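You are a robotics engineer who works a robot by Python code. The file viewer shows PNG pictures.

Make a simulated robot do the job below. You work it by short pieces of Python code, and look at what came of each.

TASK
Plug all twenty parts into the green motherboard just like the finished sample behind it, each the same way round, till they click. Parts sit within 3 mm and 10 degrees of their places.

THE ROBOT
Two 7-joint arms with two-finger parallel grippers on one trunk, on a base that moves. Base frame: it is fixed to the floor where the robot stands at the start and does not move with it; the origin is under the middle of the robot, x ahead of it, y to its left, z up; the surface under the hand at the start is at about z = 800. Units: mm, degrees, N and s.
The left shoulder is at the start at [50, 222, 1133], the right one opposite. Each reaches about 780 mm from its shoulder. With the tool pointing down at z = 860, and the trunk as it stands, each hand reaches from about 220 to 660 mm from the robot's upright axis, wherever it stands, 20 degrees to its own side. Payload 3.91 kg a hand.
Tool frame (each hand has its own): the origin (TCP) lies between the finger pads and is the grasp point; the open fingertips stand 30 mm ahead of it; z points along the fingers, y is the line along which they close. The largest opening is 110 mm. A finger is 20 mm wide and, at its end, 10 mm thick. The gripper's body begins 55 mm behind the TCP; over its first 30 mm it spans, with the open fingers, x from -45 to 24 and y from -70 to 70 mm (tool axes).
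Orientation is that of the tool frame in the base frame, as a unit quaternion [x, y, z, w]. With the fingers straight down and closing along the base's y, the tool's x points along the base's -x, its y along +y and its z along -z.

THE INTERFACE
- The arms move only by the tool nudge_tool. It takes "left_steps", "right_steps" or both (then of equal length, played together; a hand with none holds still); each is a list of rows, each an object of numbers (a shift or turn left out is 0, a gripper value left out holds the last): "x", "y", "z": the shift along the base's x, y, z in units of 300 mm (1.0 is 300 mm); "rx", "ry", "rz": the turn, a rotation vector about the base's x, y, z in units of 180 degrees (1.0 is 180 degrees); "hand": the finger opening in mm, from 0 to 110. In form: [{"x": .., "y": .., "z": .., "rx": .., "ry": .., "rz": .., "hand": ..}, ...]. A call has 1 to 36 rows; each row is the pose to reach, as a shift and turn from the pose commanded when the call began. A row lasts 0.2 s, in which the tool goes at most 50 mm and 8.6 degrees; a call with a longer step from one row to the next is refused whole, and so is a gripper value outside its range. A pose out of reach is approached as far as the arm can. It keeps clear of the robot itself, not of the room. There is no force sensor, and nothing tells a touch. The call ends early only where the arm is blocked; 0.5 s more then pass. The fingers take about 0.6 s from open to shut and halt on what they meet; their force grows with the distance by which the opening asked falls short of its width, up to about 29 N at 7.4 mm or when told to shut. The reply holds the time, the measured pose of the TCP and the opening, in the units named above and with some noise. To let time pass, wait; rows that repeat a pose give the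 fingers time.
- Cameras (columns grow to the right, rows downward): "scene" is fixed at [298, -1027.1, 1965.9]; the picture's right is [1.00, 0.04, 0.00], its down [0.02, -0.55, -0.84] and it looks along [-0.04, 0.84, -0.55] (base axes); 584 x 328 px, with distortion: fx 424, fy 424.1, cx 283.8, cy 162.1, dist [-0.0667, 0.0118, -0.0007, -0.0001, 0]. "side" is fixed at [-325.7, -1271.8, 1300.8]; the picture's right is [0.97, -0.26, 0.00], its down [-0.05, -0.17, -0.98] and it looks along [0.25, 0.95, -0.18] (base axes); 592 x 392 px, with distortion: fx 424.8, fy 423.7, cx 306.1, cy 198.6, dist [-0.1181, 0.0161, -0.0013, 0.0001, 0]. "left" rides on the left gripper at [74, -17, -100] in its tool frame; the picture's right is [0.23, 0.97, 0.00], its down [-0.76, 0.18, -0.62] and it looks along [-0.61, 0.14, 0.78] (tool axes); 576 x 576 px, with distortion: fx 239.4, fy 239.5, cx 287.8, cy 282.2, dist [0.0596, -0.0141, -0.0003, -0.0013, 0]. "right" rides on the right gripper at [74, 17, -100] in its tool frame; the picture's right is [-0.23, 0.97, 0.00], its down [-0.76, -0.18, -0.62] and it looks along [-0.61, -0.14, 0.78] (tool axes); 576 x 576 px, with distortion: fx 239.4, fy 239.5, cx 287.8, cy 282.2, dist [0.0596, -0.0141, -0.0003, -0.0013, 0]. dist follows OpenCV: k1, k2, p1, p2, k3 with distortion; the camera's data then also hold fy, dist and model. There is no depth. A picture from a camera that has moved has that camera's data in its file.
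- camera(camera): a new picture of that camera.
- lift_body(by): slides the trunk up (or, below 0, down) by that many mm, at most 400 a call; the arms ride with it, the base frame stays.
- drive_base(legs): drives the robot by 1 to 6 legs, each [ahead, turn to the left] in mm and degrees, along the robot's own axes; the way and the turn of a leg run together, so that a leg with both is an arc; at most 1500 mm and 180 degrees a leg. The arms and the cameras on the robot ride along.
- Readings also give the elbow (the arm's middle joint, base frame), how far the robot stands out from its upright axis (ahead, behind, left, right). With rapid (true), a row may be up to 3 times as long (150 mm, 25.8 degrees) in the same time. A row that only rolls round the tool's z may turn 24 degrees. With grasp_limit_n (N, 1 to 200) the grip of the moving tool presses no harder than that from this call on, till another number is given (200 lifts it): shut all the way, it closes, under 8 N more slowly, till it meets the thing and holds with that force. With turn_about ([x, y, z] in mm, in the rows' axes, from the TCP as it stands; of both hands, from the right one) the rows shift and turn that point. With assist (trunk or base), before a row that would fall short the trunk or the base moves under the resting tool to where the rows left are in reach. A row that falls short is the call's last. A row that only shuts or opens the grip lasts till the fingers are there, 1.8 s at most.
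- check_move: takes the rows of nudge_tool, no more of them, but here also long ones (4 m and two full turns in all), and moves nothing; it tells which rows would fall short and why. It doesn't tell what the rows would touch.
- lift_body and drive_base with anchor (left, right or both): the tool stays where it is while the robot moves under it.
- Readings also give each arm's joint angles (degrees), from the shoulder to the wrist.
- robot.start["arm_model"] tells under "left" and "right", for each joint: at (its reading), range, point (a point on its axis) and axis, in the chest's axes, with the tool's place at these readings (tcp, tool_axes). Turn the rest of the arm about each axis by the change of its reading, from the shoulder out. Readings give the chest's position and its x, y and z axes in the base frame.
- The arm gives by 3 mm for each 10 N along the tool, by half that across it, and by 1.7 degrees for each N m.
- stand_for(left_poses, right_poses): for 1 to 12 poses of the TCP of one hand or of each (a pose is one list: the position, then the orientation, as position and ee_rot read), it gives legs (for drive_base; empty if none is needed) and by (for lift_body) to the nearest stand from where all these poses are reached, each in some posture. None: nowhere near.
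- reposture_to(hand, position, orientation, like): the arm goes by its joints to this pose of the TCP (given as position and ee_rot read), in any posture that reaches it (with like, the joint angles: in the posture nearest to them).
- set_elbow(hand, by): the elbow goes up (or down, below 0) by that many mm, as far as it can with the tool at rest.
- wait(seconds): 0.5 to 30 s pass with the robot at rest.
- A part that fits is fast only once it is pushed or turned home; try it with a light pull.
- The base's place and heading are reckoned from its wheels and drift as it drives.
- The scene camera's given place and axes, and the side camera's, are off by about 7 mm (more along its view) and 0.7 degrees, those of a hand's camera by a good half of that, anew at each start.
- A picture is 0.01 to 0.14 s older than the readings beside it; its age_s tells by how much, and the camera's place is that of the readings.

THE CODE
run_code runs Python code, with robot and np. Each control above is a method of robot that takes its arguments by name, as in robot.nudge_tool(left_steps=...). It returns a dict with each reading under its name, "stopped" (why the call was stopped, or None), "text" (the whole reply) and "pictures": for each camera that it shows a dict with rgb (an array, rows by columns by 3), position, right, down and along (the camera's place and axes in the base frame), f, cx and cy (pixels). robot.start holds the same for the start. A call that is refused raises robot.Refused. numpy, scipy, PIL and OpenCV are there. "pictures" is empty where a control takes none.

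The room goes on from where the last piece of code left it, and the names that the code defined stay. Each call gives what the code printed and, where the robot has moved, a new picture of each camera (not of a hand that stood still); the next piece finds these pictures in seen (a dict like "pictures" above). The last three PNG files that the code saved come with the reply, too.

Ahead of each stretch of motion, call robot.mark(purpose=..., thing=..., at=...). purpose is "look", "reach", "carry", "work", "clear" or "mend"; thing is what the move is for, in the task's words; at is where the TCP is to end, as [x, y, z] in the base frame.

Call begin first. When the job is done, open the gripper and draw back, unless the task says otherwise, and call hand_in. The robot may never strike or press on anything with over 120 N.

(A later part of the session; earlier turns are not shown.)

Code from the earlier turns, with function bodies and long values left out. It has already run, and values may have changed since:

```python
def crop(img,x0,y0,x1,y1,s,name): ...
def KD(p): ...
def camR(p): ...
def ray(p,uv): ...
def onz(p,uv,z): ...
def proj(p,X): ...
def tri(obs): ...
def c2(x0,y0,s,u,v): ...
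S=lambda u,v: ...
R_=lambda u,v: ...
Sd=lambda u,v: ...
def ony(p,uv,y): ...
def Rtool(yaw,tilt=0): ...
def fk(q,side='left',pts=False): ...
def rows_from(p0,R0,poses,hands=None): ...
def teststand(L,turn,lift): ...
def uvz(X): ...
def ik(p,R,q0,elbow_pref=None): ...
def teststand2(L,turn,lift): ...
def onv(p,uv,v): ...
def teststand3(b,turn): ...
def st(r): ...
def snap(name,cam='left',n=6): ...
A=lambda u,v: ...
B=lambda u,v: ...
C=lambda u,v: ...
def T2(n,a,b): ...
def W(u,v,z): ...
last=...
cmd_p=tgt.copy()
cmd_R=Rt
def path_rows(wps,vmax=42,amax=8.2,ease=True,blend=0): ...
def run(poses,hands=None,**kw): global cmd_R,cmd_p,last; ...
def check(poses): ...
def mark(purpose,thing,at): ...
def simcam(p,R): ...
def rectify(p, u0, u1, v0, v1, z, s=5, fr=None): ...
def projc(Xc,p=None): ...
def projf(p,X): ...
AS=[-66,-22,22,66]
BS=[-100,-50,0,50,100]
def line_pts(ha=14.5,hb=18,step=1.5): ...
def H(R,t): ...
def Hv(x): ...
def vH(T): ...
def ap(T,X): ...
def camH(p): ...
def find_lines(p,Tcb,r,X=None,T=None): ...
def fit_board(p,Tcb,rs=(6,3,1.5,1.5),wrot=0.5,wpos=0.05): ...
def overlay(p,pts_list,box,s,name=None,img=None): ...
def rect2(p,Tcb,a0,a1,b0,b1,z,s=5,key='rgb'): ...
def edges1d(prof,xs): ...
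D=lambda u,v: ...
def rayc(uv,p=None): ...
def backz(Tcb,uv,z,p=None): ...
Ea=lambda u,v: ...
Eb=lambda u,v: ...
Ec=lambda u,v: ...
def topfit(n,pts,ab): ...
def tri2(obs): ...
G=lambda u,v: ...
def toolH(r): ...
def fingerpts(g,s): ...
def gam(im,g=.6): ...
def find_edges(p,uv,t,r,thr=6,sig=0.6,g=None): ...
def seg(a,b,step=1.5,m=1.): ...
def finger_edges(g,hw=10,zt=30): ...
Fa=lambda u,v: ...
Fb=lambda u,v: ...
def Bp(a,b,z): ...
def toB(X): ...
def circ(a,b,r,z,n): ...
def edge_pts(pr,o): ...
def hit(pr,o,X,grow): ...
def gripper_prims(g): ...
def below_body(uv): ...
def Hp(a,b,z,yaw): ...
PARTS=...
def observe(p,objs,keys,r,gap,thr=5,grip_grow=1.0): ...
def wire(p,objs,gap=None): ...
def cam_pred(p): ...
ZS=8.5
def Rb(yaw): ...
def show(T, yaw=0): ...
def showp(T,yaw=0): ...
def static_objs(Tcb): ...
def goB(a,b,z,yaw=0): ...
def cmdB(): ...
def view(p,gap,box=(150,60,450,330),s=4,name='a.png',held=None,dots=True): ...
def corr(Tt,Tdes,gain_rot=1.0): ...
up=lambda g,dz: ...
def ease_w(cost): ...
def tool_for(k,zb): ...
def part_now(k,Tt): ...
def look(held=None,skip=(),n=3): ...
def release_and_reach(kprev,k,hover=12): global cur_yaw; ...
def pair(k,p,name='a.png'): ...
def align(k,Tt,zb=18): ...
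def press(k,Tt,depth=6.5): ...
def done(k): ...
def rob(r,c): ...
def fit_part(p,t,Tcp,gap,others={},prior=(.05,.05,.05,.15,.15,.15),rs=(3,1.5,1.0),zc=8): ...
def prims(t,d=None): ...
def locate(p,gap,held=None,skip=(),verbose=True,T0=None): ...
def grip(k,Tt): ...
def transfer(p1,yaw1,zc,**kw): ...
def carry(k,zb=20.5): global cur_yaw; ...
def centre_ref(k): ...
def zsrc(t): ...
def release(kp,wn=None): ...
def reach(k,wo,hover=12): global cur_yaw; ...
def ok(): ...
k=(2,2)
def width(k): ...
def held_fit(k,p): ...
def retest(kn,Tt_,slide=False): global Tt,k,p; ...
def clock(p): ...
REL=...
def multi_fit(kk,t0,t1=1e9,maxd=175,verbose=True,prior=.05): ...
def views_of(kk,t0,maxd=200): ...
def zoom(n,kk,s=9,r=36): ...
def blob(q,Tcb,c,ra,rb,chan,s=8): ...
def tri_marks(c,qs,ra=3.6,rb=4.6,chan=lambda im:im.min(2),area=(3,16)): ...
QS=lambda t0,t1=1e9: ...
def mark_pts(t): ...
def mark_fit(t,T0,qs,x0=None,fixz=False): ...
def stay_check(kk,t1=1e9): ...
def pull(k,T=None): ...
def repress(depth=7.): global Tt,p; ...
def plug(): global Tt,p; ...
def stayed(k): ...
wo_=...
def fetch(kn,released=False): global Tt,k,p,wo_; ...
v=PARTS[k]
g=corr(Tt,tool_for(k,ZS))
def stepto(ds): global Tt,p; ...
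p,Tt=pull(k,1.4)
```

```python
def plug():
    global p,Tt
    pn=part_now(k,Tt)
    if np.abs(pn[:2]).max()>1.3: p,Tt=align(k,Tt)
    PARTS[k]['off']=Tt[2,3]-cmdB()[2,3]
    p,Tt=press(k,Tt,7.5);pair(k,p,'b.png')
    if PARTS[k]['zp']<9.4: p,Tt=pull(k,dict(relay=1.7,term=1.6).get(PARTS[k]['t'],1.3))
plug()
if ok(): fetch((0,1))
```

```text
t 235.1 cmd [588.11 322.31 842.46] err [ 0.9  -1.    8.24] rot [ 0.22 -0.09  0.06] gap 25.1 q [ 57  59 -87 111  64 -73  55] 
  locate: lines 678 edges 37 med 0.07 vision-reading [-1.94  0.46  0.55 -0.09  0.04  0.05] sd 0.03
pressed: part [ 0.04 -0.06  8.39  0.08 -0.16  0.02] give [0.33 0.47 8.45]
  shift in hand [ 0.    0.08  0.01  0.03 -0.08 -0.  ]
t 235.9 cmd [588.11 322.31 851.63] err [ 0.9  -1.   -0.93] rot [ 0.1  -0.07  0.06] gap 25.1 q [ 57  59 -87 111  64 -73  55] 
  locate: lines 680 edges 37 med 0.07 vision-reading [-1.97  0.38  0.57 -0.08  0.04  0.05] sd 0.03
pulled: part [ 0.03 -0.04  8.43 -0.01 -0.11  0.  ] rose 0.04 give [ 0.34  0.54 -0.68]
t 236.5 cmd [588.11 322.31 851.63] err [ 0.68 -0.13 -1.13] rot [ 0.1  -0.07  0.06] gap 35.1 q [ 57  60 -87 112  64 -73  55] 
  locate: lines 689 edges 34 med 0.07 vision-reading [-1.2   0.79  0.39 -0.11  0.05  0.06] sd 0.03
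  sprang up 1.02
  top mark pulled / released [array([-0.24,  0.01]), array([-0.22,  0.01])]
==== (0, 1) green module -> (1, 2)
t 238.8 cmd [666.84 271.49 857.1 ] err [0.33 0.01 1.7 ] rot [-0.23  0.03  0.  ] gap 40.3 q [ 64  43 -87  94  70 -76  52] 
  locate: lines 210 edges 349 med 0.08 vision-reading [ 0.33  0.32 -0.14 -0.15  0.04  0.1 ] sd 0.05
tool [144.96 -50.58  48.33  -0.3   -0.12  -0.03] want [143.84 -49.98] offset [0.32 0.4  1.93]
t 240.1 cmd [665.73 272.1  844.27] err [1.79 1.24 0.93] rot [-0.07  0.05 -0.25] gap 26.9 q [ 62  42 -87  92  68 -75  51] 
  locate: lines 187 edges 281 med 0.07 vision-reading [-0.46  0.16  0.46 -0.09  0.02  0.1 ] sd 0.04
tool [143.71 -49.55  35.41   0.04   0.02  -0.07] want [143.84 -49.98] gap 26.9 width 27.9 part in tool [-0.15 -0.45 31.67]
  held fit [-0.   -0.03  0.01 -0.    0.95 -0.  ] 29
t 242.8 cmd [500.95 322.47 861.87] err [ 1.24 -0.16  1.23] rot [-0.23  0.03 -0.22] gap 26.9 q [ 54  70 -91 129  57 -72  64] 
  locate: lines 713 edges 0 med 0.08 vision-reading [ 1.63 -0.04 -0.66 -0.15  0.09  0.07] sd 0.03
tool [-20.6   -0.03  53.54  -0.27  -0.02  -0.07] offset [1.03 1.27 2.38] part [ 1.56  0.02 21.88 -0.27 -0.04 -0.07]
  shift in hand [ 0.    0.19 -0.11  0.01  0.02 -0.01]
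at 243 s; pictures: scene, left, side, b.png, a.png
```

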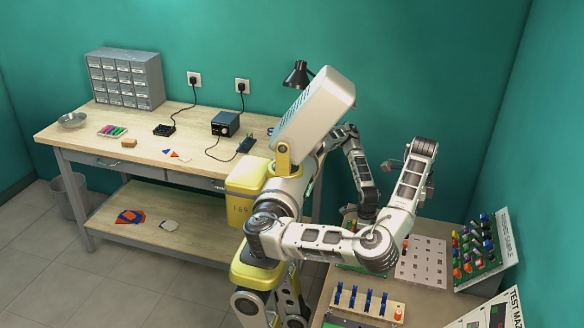

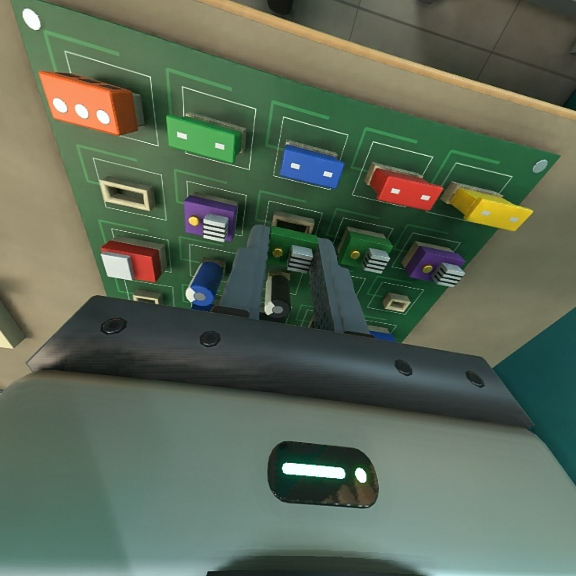

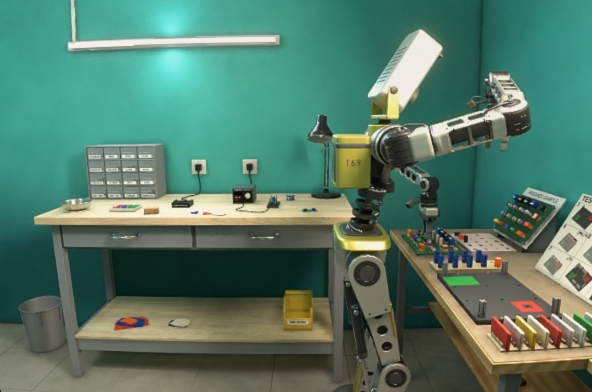

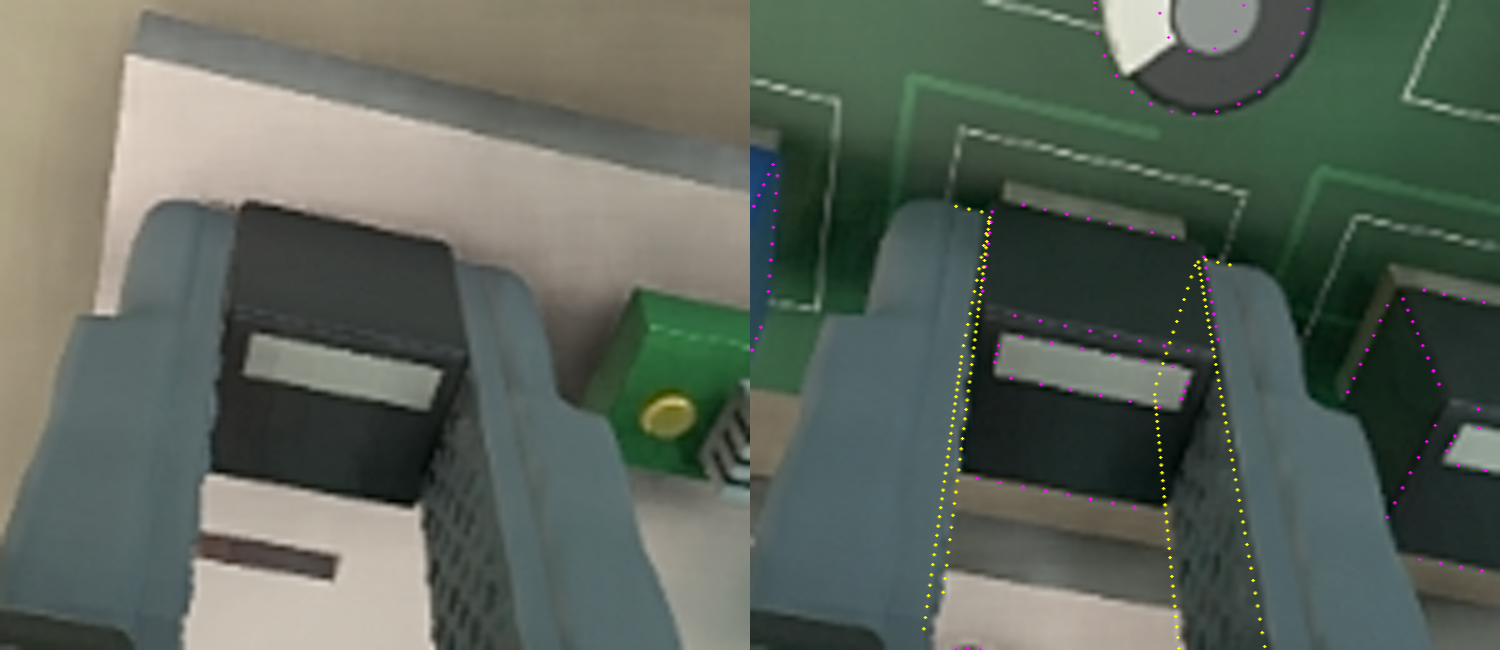

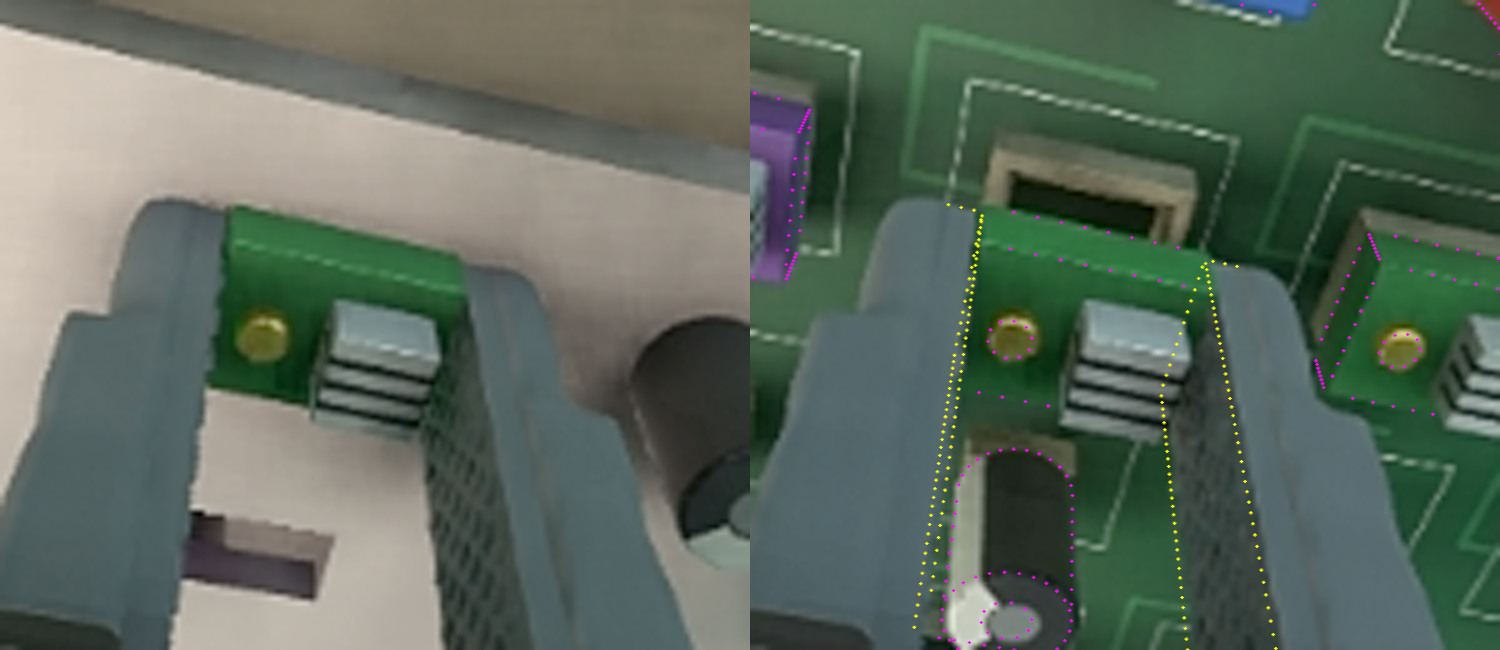

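```python
plug()
if ok(): fetch((0,2))
```

```text
t 243.4 cmd [499.42 322.32 857.99] err [1.07 0.99 0.11] rot [ 0.2   0.08 -0.3 ] gap 26.9 q [ 53  69 -91 129  56 -72  65] 
  locate: lines 695 edges 0 med 0.07 vision-reading [-0.78  0.69 -0.16 -0.09 -0.02  0.11] sd 0.03
offset [0.64 2.04 1.01] part [-0.43  0.91 16.64  0.25  0.07 -0.05]
t 244.7 cmd [499.8  321.54 842.35] err [1.78 1.13 8.05] rot [ 0.31 -0.13 -0.12] gap 26.9 q [ 52  68 -91 128  55 -71  65] 
  locate: lines 672 edges 0 med 0.08 vision-reading [-0.46  0.97  0.27 -0.16 -0.04  0.11] sd 0.02
pressed: part [ 0.06 -0.04  8.32  0.26 -0.12 -0.02] give [0.63 1.86 8.33]
  shift in hand [ 0.    0.17 -0.02  0.    0.1  -0.01]
t 245.4 cmd [499.8  321.54 851.02] err [ 1.78  1.13 -0.62] rot [ 0.33 -0.02 -0.34] gap 26.9 q [ 52  68 -91 128  55 -71  65] 
  locate: lines 664 edges 0 med 0.08 vision-reading [-0.44  0.98  0.2  -0.15 -0.03  0.11] sd 0.02
pulled: part [ 0.05 -0.03  8.32  0.15 -0.05 -0.02] rose 0.0 give [ 0.67  1.92 -0.34]
t 246.0 cmd [499.8  321.54 851.02] err [ 0.87  0.27 -1.02] rot [ 0.33 -0.02 -0.34] gap 38.1 q [ 52  68 -91 128  55 -72  65] 
  locate: lines 671 edges 0 med 0.08 vision-reading [-0.73  0.78  0.8  -0.13  0.02  0.09] sd 0.02
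  sprang up 0.93
  top mark pulled / released [array([-0.3 ,  0.23]), array([-0.37, -0.02])]
==== (0, 2) black capacitor -> (2, 4)
t 248.4 cmd [667.2  321.36 858.6 ] err [ 0.69 -0.31  0.3 ] rot [ 0.21 -0.14 -0.22] gap 29.9 q [ 64  50 -87  94  72 -74  45] 
  locate: lines 233 edges 320 med 0.07 vision-reading [ 0.03  0.16 -0.12 -0.06  0.04  0.12] sd 0.04
tool [144.17   0.12  48.57   0.1   -0.07  -0.07] want [143.81  -0.1 ] offset [-0.44  1.22  0.67]
t 249.7 cmd [666.84 321.15 847.03] err [-0.79 -0.98  0.27] rot [-0.    0.15 -0.18] gap 16.6 q [ 63  49 -87  92  71 -73  45] 
  locate: lines 218 edges 257 med 0.07 vision-reading [-0.44  0.37 -0.15 -0.18 -0.    0.02] sd 0.04
tool [143.52  -0.31  37.97  -0.33   0.19  -0.06] want [143.81  -0.1 ] gap 16.6 width 17.6 part in tool [-0.4   0.41 34.22]
  held fit [-0.06 -0.    0.14 -0.04  0.01 -0.  ] 34
t 253.7 cmd [545.18 422.22 865.22] err [ 1.44  1.54 -0.02] rot [-0.07  0.09 -0.  ] gap 16.5 q [ 60  79 -92 116  70 -65 -50] 
  locate: lines 261 edges 168 med 0.12 vision-reading [ 0.59  1.1  -0.34  0.    0.16 -0.07] sd 0.05
tool [ 22.94 101.64  55.89  -0.16   0.08  -0.06] offset [1.14 2.85 1.37] part [ 1.09  1.15 21.67 -0.35  0.08 -0.06]
  shift in hand [-0.05 -0.    0.27  1.54 -0.02 -0.  ]
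at 254 s; pictures: scene, left, side, b.png, a.png
```

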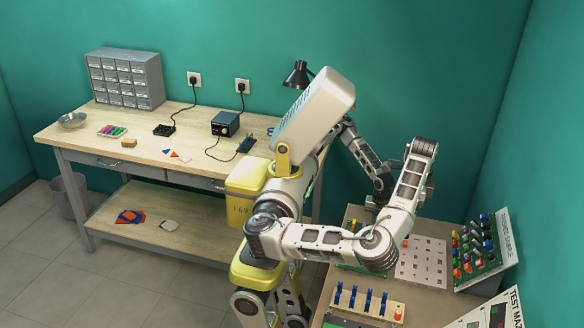

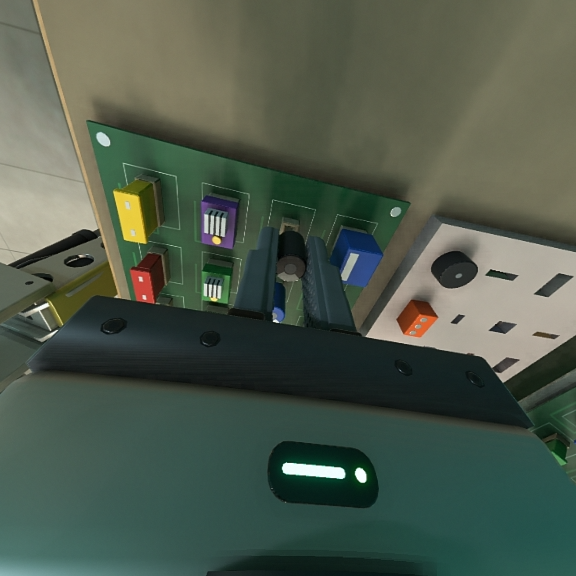

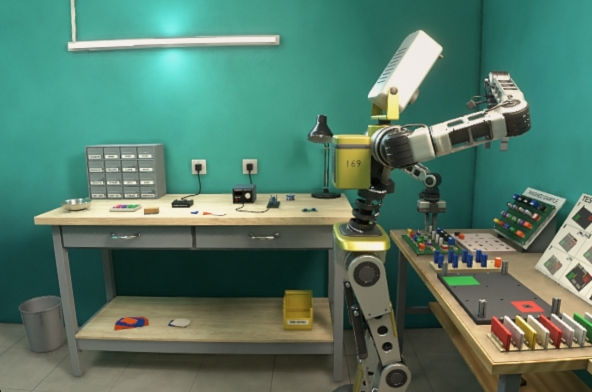

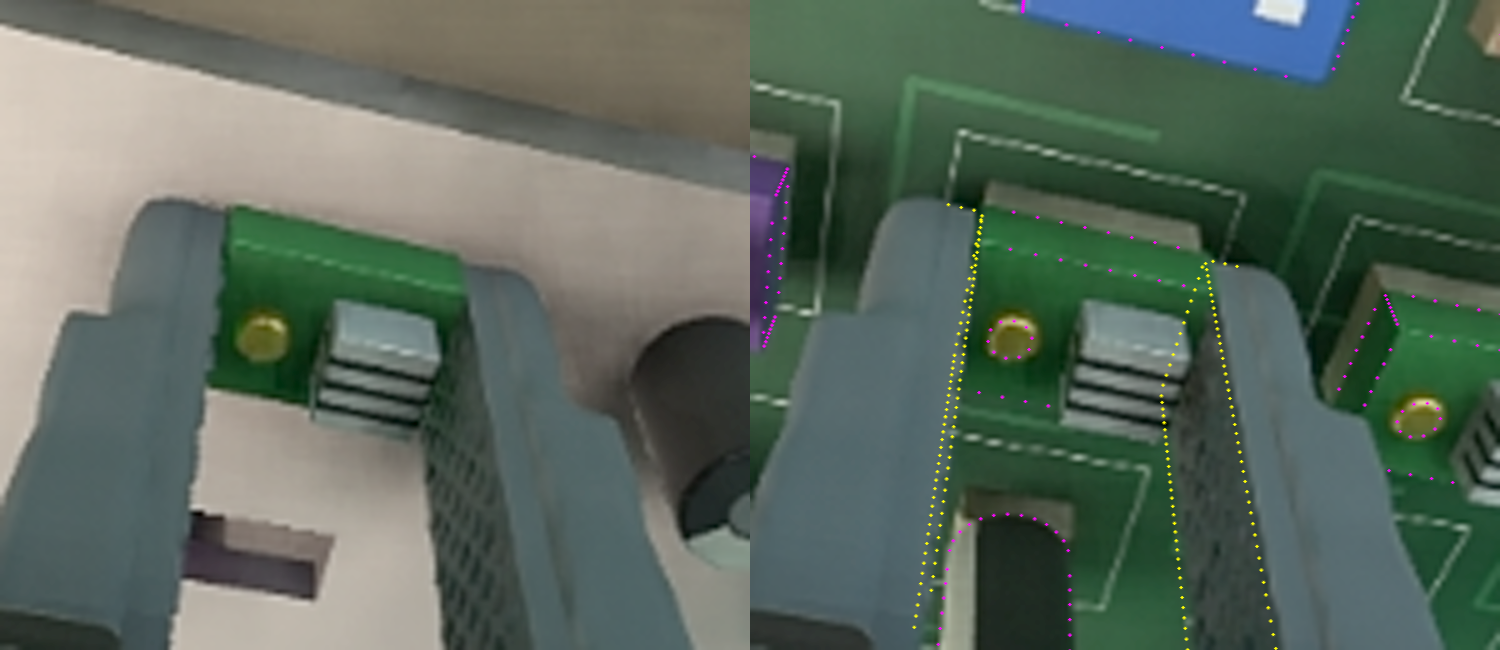

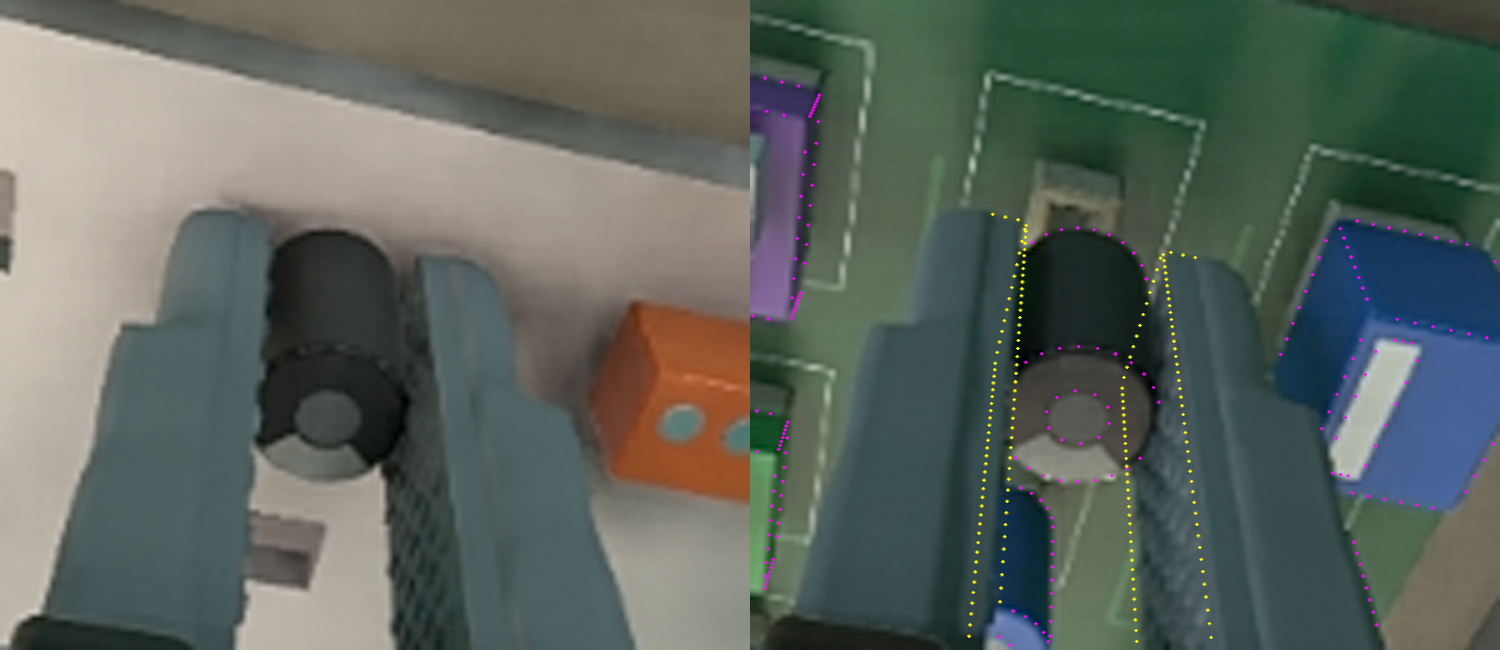

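```python
plug()
if ok():
    wo_=release(k,width((0,4))+12);REL[k]=last['clock'];stayed(k)
    if PARTS[k]['spring']>=.5:
        k=(0,4);p,Tt=reach(k,wo_);assert np.abs(Tt[:2,3]-PARTS[k]['x'][:2]).max()<3.5
        p,Tt=grip(k,Tt);centre_ref(k)
        mark('carry','black buzzer',Bp(66,-100,41))
        g0=(cmd_p,cmd_R);run([up(g0,12),up(g0,34),up(g0,47)])
        p,Tt=look(held=k);pair(k,p)
```

```text
t 255.2 cmd [544.02 420.87 844.56] err [0.93 0.08 7.84] rot [ 0.11 -0.38 -0.06] gap 16.5 q [ 59  78 -93 115  68 -63 -48] 
  locate: lines 217 edges 144 med 0.11 vision-reading [-0.53  2.82 -0.13 -0.07  0.18  0.03] sd 0.05
pressed: part [-0.1  -0.05  8.54  0.32 -0.25  0.02] give [0.9  2.62 8.9 ]
  shift in hand [-0.04 -0.    0.25  1.2  -0.01 -0.  ]
t 256.0 cmd [544.02 420.87 853.63] err [ 1.1   0.23 -1.13] rot [ 0.08  0.04 -0.06] gap 16.5 q [ 59  78 -93 115  68 -63 -48] 
  locate: lines 221 edges 143 med 0.11 vision-reading [ 0.23  2.44  0.87 -0.06 -0.03  0.01] sd 0.05
pulled: part [-0.1  -0.01  8.67  0.11  0.05 -0.06] rose 0.13 give [ 1.07  2.78 -0.04]
t 256.6 cmd [544.02 420.87 853.63] err [0.46 1.51 0.07] rot [-0.08  0.06 -0.06] gap 27.9 q [ 59  78 -93 115  68 -64 -48] 
  locate: lines 220 edges 150 med 0.11 vision-reading [ 1.11  1.24  0.14  0.08  0.08 -0.  ] sd 0.05
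  sprang up 0.99
  top mark pulled / released [array([-0.08, -0.6 ]), array([-0.06, -0.05])]
t 260.6 cmd [667.92 421.12 857.6 ] err [ 1.92  0.63 -1.3 ] rot [-0.21  0.14  0.  ] gap 35.9 q [ 64  59 -86  87  77 -70  29] 
  locate: lines 103 edges 262 med 0.09 vision-reading [-0.63  0.2   0.86 -0.15 -0.04 -0.04] sd 0.07
tool [146.32  99.65  46.88  -0.36   0.13  -0.07] want [143.75  99.66] offset [ 1.77  0.99 -0.02]
t 262.0 cmd [665.35 421.15 846.72] err [0.53 1.13 0.28] rot [-0.11 -0.04 -0.07] gap 22.6 q [ 62  59 -87  87  76 -69  30] 
  locate: lines 101 edges 193 med 0.09 vision-reading [-0.85  1.47  0.7  -0.13  0.    0.08] sd 0.08
tool [142.78  99.43  37.     0.29  -0.21  -0.08] want [143.75  99.66] gap 22.6 width 23.7 part in tool [-0.85  0.06 33.26]
  held fit [ 0.01 -0.1   0.67 -0.01  0.16  0.  ] 40
t 263.1 cmd [665.35 421.15 893.72] err [ 1.89  1.06 -1.12] rot [ 0.02  0.06 -0.07] gap 22.6 q [ 66  62 -84  92  78 -75  30] 
  locate: lines 132 edges 166 med 0.08 vision-reading [-1.18  0.4  -0.64 -0.09 -0.07  0.03] sd 0.11
at 263 s; pictures: scene, left, side, b.png, a.png
```

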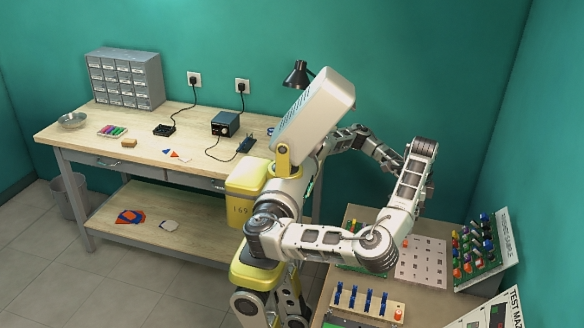

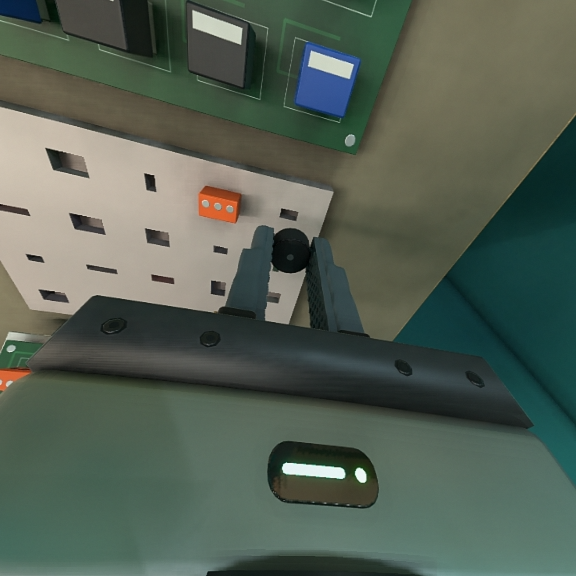

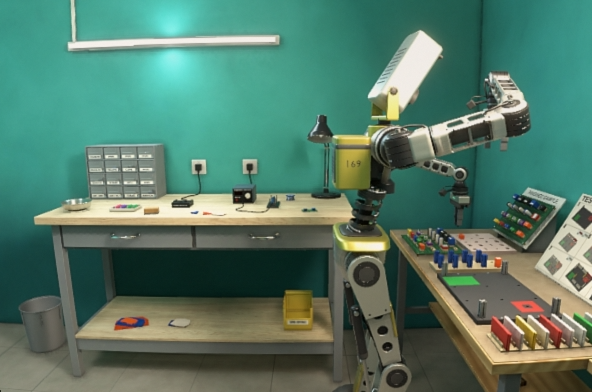

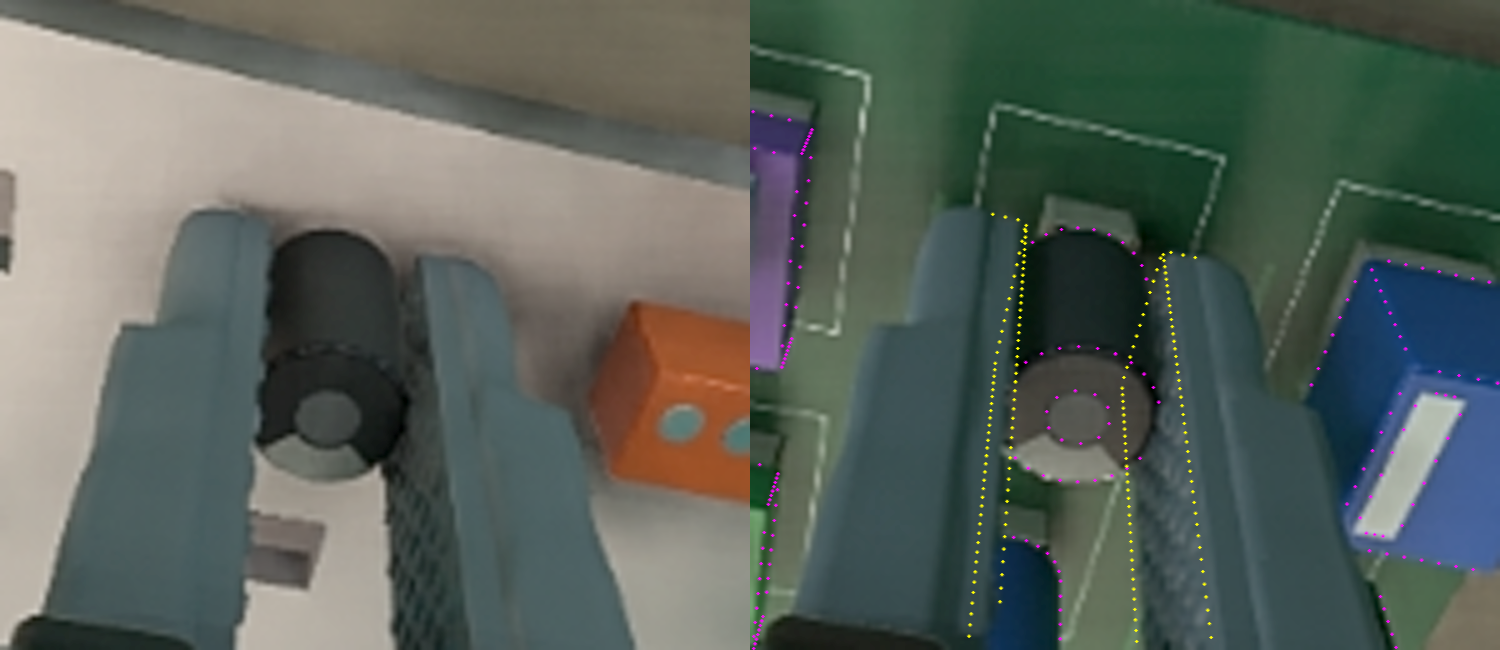

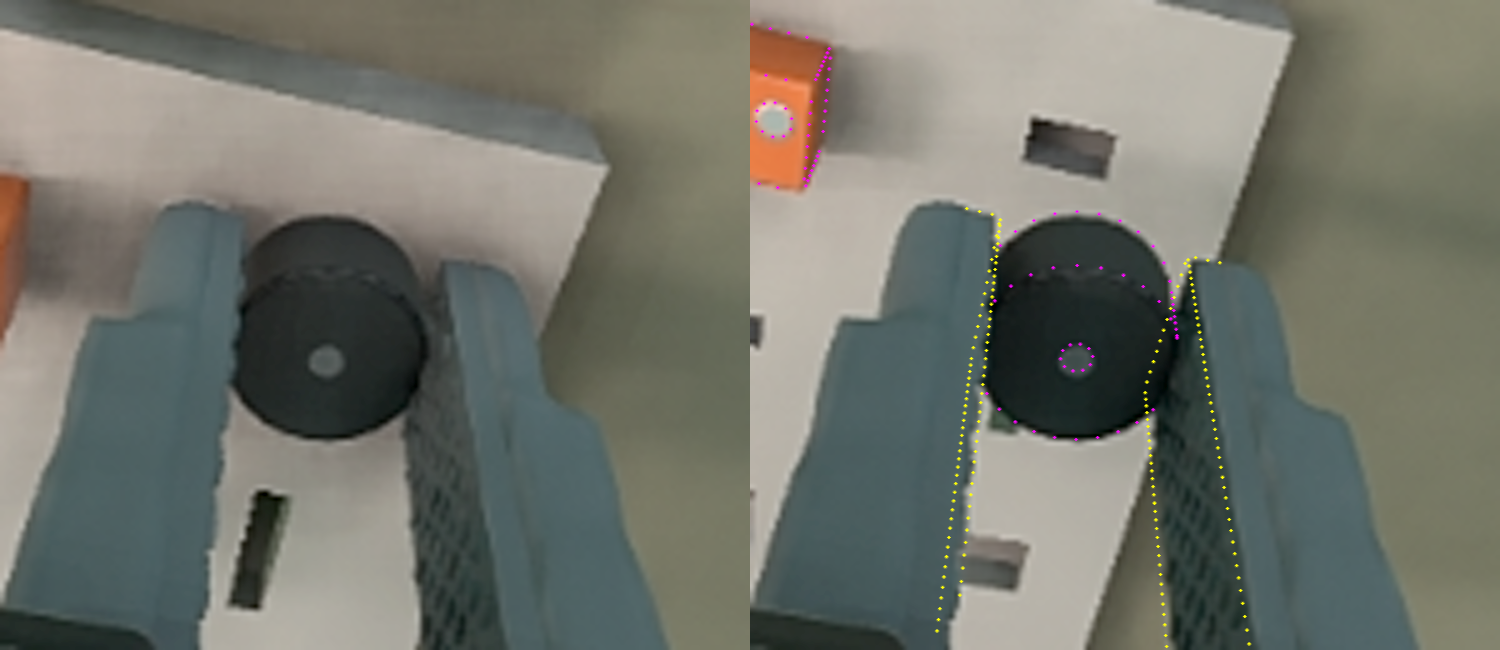

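```python
p,Tt=carry(k);pair(k,p)
plug()
```

```text
t 265.5 cmd [587.33 221.79 863.46] err [ 1.98 -0.28  0.34] rot [0.   0.   0.02] gap 22.6 q [ 62  44 -90 111  63 -80  70] 
  locate: lines 508 edges 10 med 0.07 vision-reading [-0.66  0.79  0.02 -0.07 -0.04  0.06] sd 0.07
tool [  66.63 -100.11   53.71   -0.2    -0.07   -0.02] offset [1.1  1.19 0.96] part [ 1.52 -0.02 20.45 -0.2   0.14 -0.02]
  shift in hand [-0.    0.07 -0.12  0.01  0.17  0.  ]
t 266.0 cmd [585.73 221.71 861.  ] err [ 0.57  0.26 -0.  ] rot [-0.16  0.19  0.  ] gap 22.6 q [ 61  44 -90 112  63 -79  70] 
  locate: lines 511 edges 10 med 0.07 vision-reading [-1.97  0.65 -0.77 -0.09 -0.    0.01] sd 0.07
offset [0.61 0.83 1.26] part [-0.58 -0.48 18.3  -0.21  0.16 -0.  ]
t 267.3 cmd [586.22 222.06 843.7 ] err [0.75 0.08 7.1 ] rot [ 0.06 -0.24 -0.13] gap 22.6 q [ 60  43 -91 110  61 -79  70] 
  locate: lines 449 edges 10 med 0.06 vision-reading [-0.03  0.33 -0.96 -0.12 -0.04  0.01] sd 0.07
pressed: part [-0.39 -0.11  8.42  0.26 -0.23 -0.05] give [0.08 0.58 8.68]
  shift in hand [-0.01  0.1  -0.25  0.01  0.27 -0.  ]
t 268.1 cmd [586.22 222.06 852.59] err [ 0.85  0.1  -1.79] rot [-0.02  0.01 -0.13] gap 22.6 q [ 60  43 -91 111  61 -79  70] 
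  locate: lines 455 edges 9 med 0.07 vision-reading [-0.47  0.59  1.14 -0.12 -0.06  0.04] sd 0.07
pulled: part [-0.39 -0.09  8.43  0.19 -0.12 -0.07] rose 0.0 give [ 0.15  0.64 -0.22]
at 268 s; pictures: scene, left, side, a.png, b.png
```

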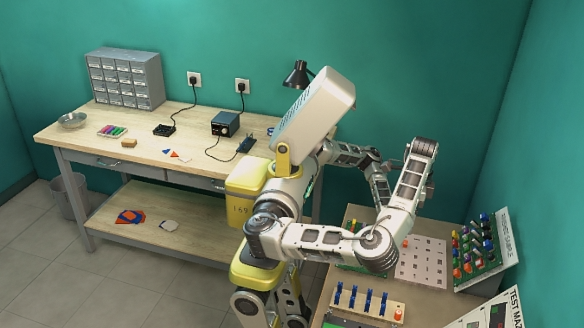

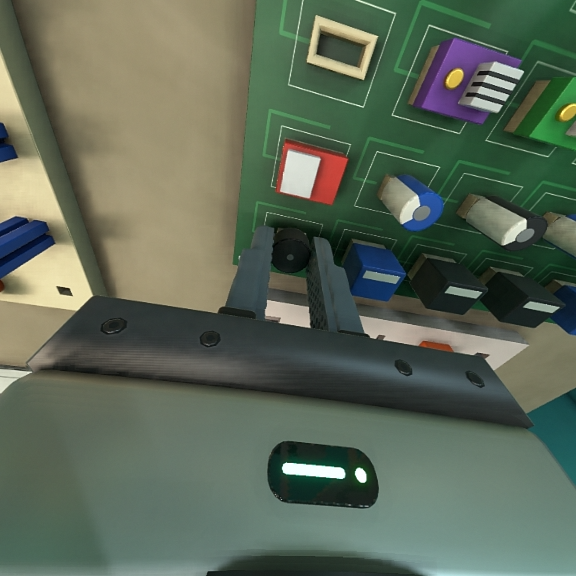

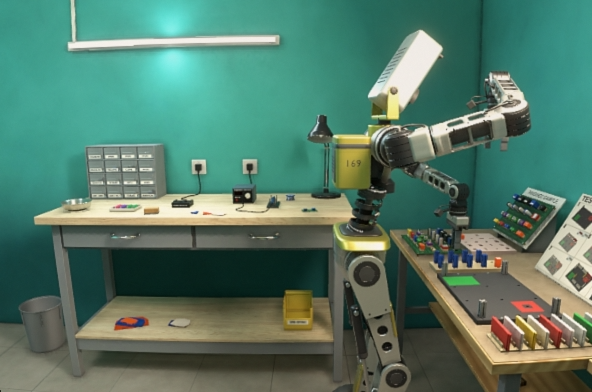

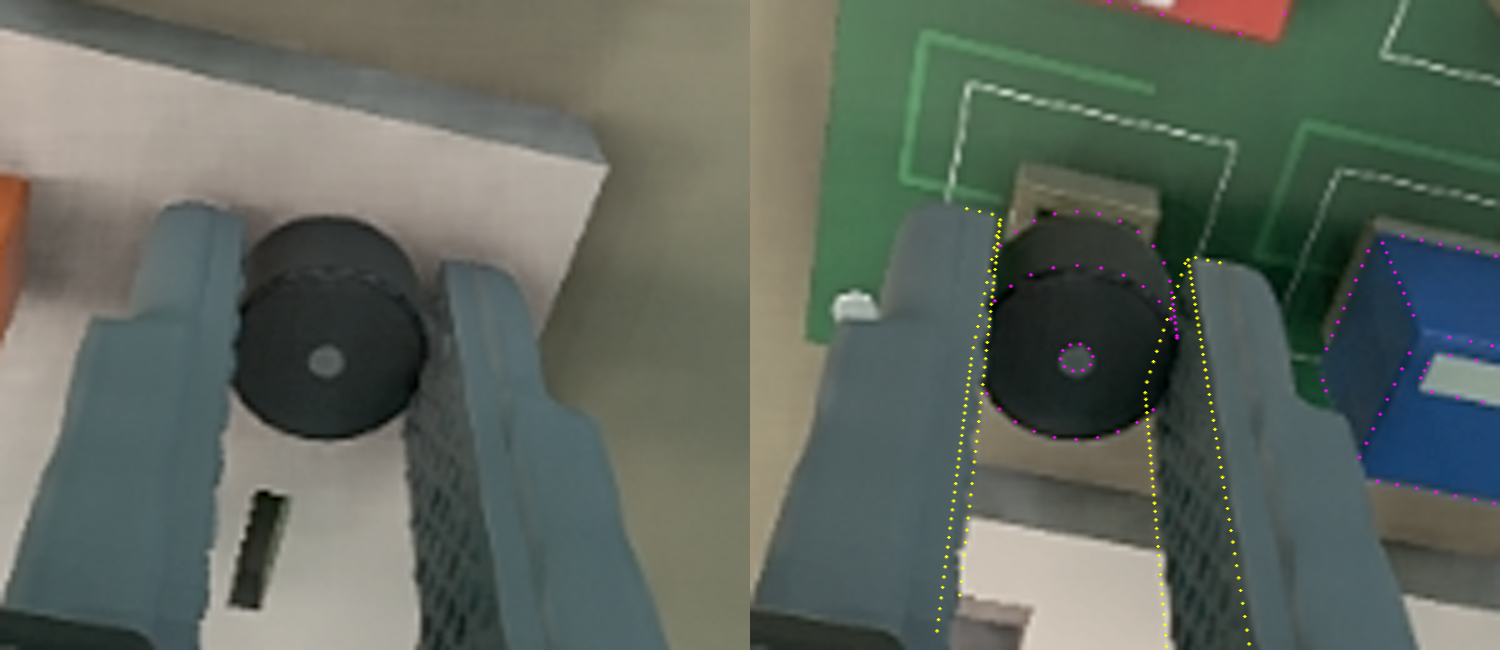

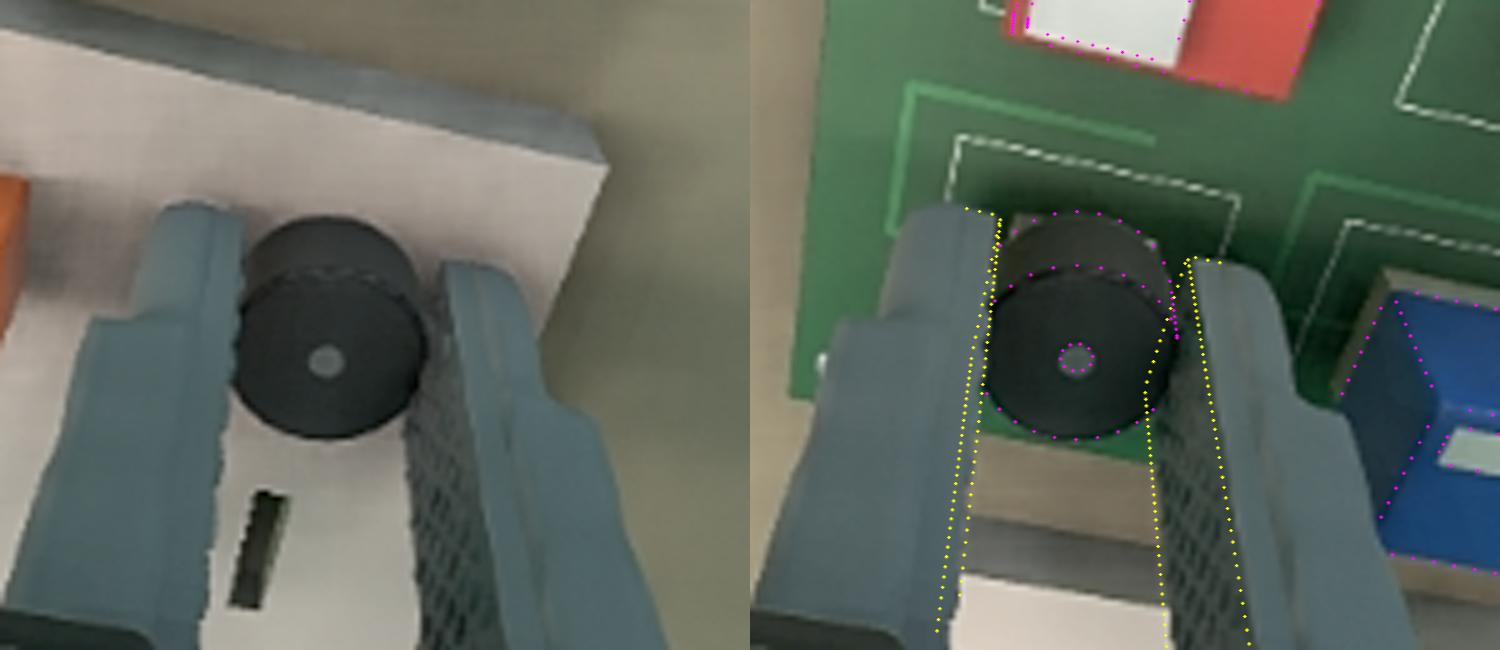

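```python
fetch((0,3))
```

```text
t 268.7 cmd [586.22 222.06 852.59] err [0.13 2.09 0.41] rot [-0.02  0.01 -0.13] gap 33.4 q [ 60  43 -91 111  62 -79  70] 
  locate: lines 480 edges 8 med 0.07 vision-reading [-1.14  0.38 -0.24 -0.15 -0.13 -0.01] sd 0.06
  sprang up 2.05
  top mark pulled / released [array([-0.11, -0.11]), array([-0.03, -0.05])]
==== (0, 3) orange terminal block -> (1, 0)
t 271.2 cmd [667.56 371.24 858.1 ] err [ 2.29  0.93 -0.9 ] rot [-0.08  0.24 -0.11] gap 37.7 q [ 64  55 -87  91  75 -72  37] 
  locate: lines 161 edges 220 med 0.08 vision-reading [-0.63 -0.66 -0.19 -0.12  0.05 -0.  ] sd 0.06
tool [146.07  50.6   47.07  -0.15   0.3   -0.06] want [143.78  49.78] offset [ 1.49  1.82 -0.33]
t 272.6 cmd [665.26 370.44 847.53] err [ 1.86 -0.11 -0.73] rot [ 0.13  0.07 -0.17] gap 24.6 q [ 63  55 -88  91  73 -71  38] 
  locate: lines 169 edges 117 med 0.06 vision-reading [-1.01  0.56 -0.12 -0.09  0.11  0.05] sd 0.05
tool [143.1   49.21  37.12   0.06  -0.2   -0.07] want [143.78  49.78] gap 24.6 width 25.4 part in tool [-0.57  0.53 33.39]
  held fit [-0.    0.03  0.48 -0.   -0.39 -0.  ] 54
t 278.8 cmd [498.59 222.59 864.48] err [0.63 0.62 0.12] rot [0.14 0.21 0.35] gap 24.6 q [  69   47 -108  129   57  -74  -92] 
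  locate: lines 569 edges 0 med 0.08 vision-reading [ 3.05  0.62  0.67  0.08 -0.07  0.05] sd 0.06
tool [-20.69 -99.81  54.01   0.18   0.29   0.77] offset [2.53 1.39 0.22] part [ 0.58  0.08 20.62  0.18  0.09  0.77]
  shift in hand [ 0.   -0.08  0.02 -0.01  0.1  -0.02]
at 279 s; pictures: scene, left, side, a.png
```

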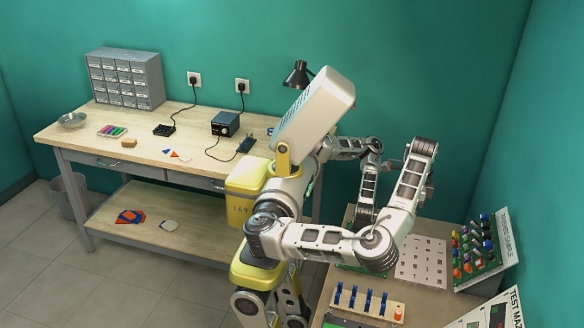

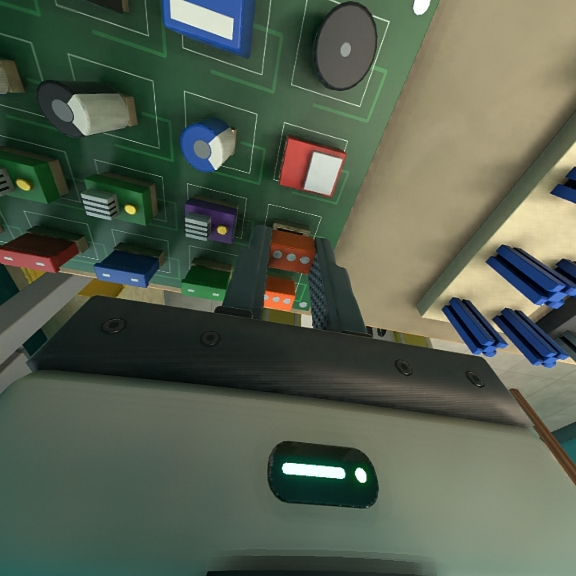

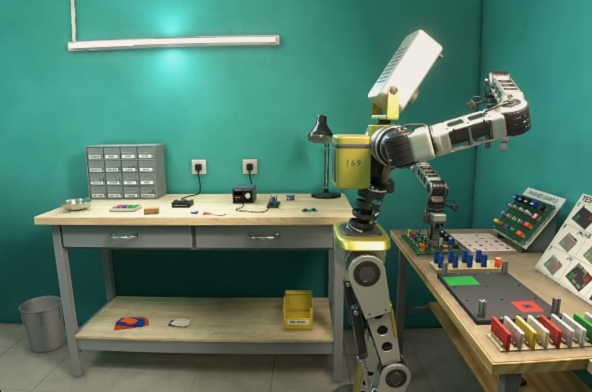

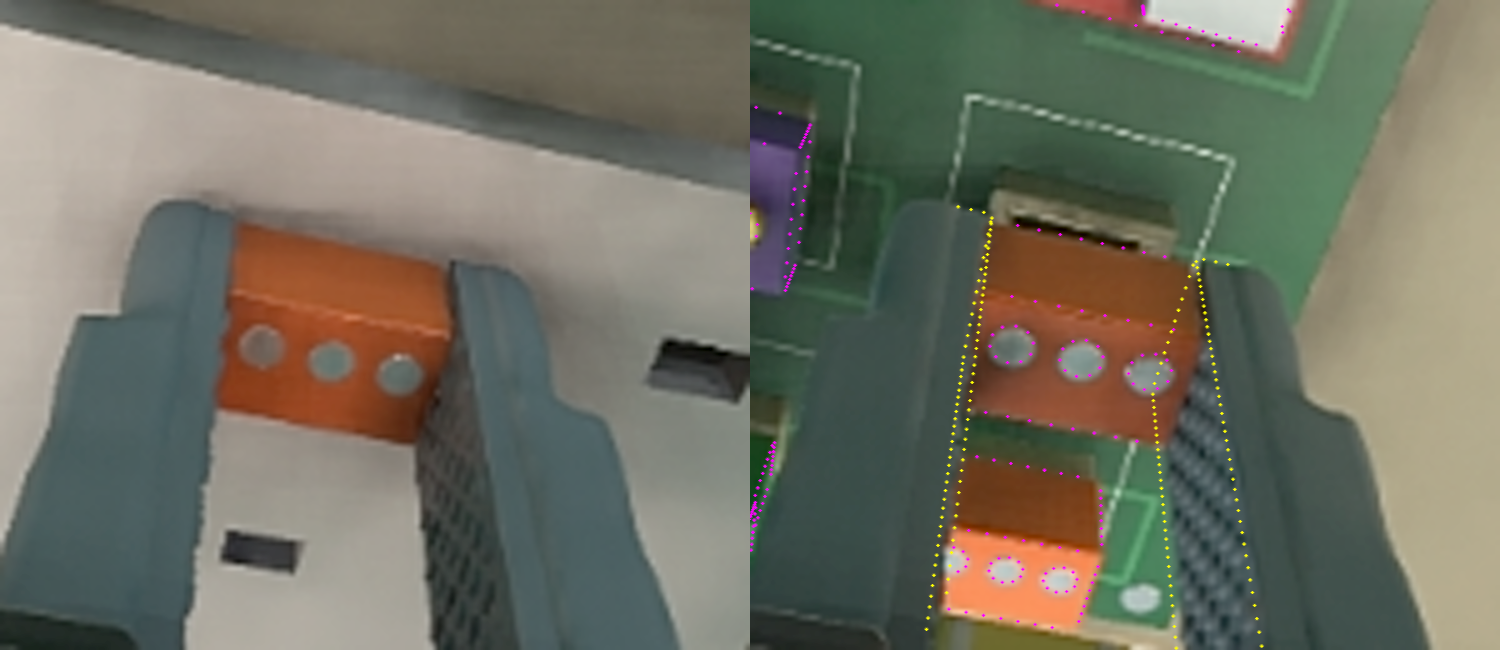

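```python
plug()
if ok():
    wo_=release(k);REL[k]=last['clock'];stayed(k)
def report(t_from=0):
    for kk,v in sorted(PARTS.items(),key=lambda kv:kv[1]['dest']):
        i,j=v['dest'];T0=Hp(AS[i],BS[j],ZS,0)
        r=mark_fit(v['t'],T0,QS(max(REL[kk],t_from)))
        print(f"{v['name']:22s}",v['dest'],None if r is None else (r[0][:3],r[1],round(r[2],2)))
if ok(): report()
```

```text
t 280.3 cmd [497.96 222.6  844.86] err [0.48 0.4  7.34] rot [-0.18 -0.14 -0.03] gap 24.6 q [  68   47 -109  127   55  -73  -93] 
  locate: lines 539 edges 0 med 0.08 vision-reading [ 1.71 -0.3   0.54  0.1  -0.03  0.04] sd 0.05
pressed: part [ 0.21  0.09  8.61 -0.17 -0.39 -0.26] give [2.51 1.57 7.84]
  shift in hand [-0.   -0.01  0.14 -0.    0.4  -0.01]
t 281.3 cmd [497.96 222.6  853.74] err [ 0.87 -0.32  0.96] rot [-0.3  -0.24 -0.03] gap 24.6 q [  68   47 -109  128   55  -73  -93] 
  locate: lines 520 edges 0 med 0.08 vision-reading [ 2.14  0.47  0.42  0.12 -0.03  0.03] sd 0.06
pulled: part [-0.1   0.42 10.48 -0.31 -0.6  -0.23] rose 1.87 give [2.07 1.99 0.83]
at 281 s; pictures: scene, left, side, b.png
```

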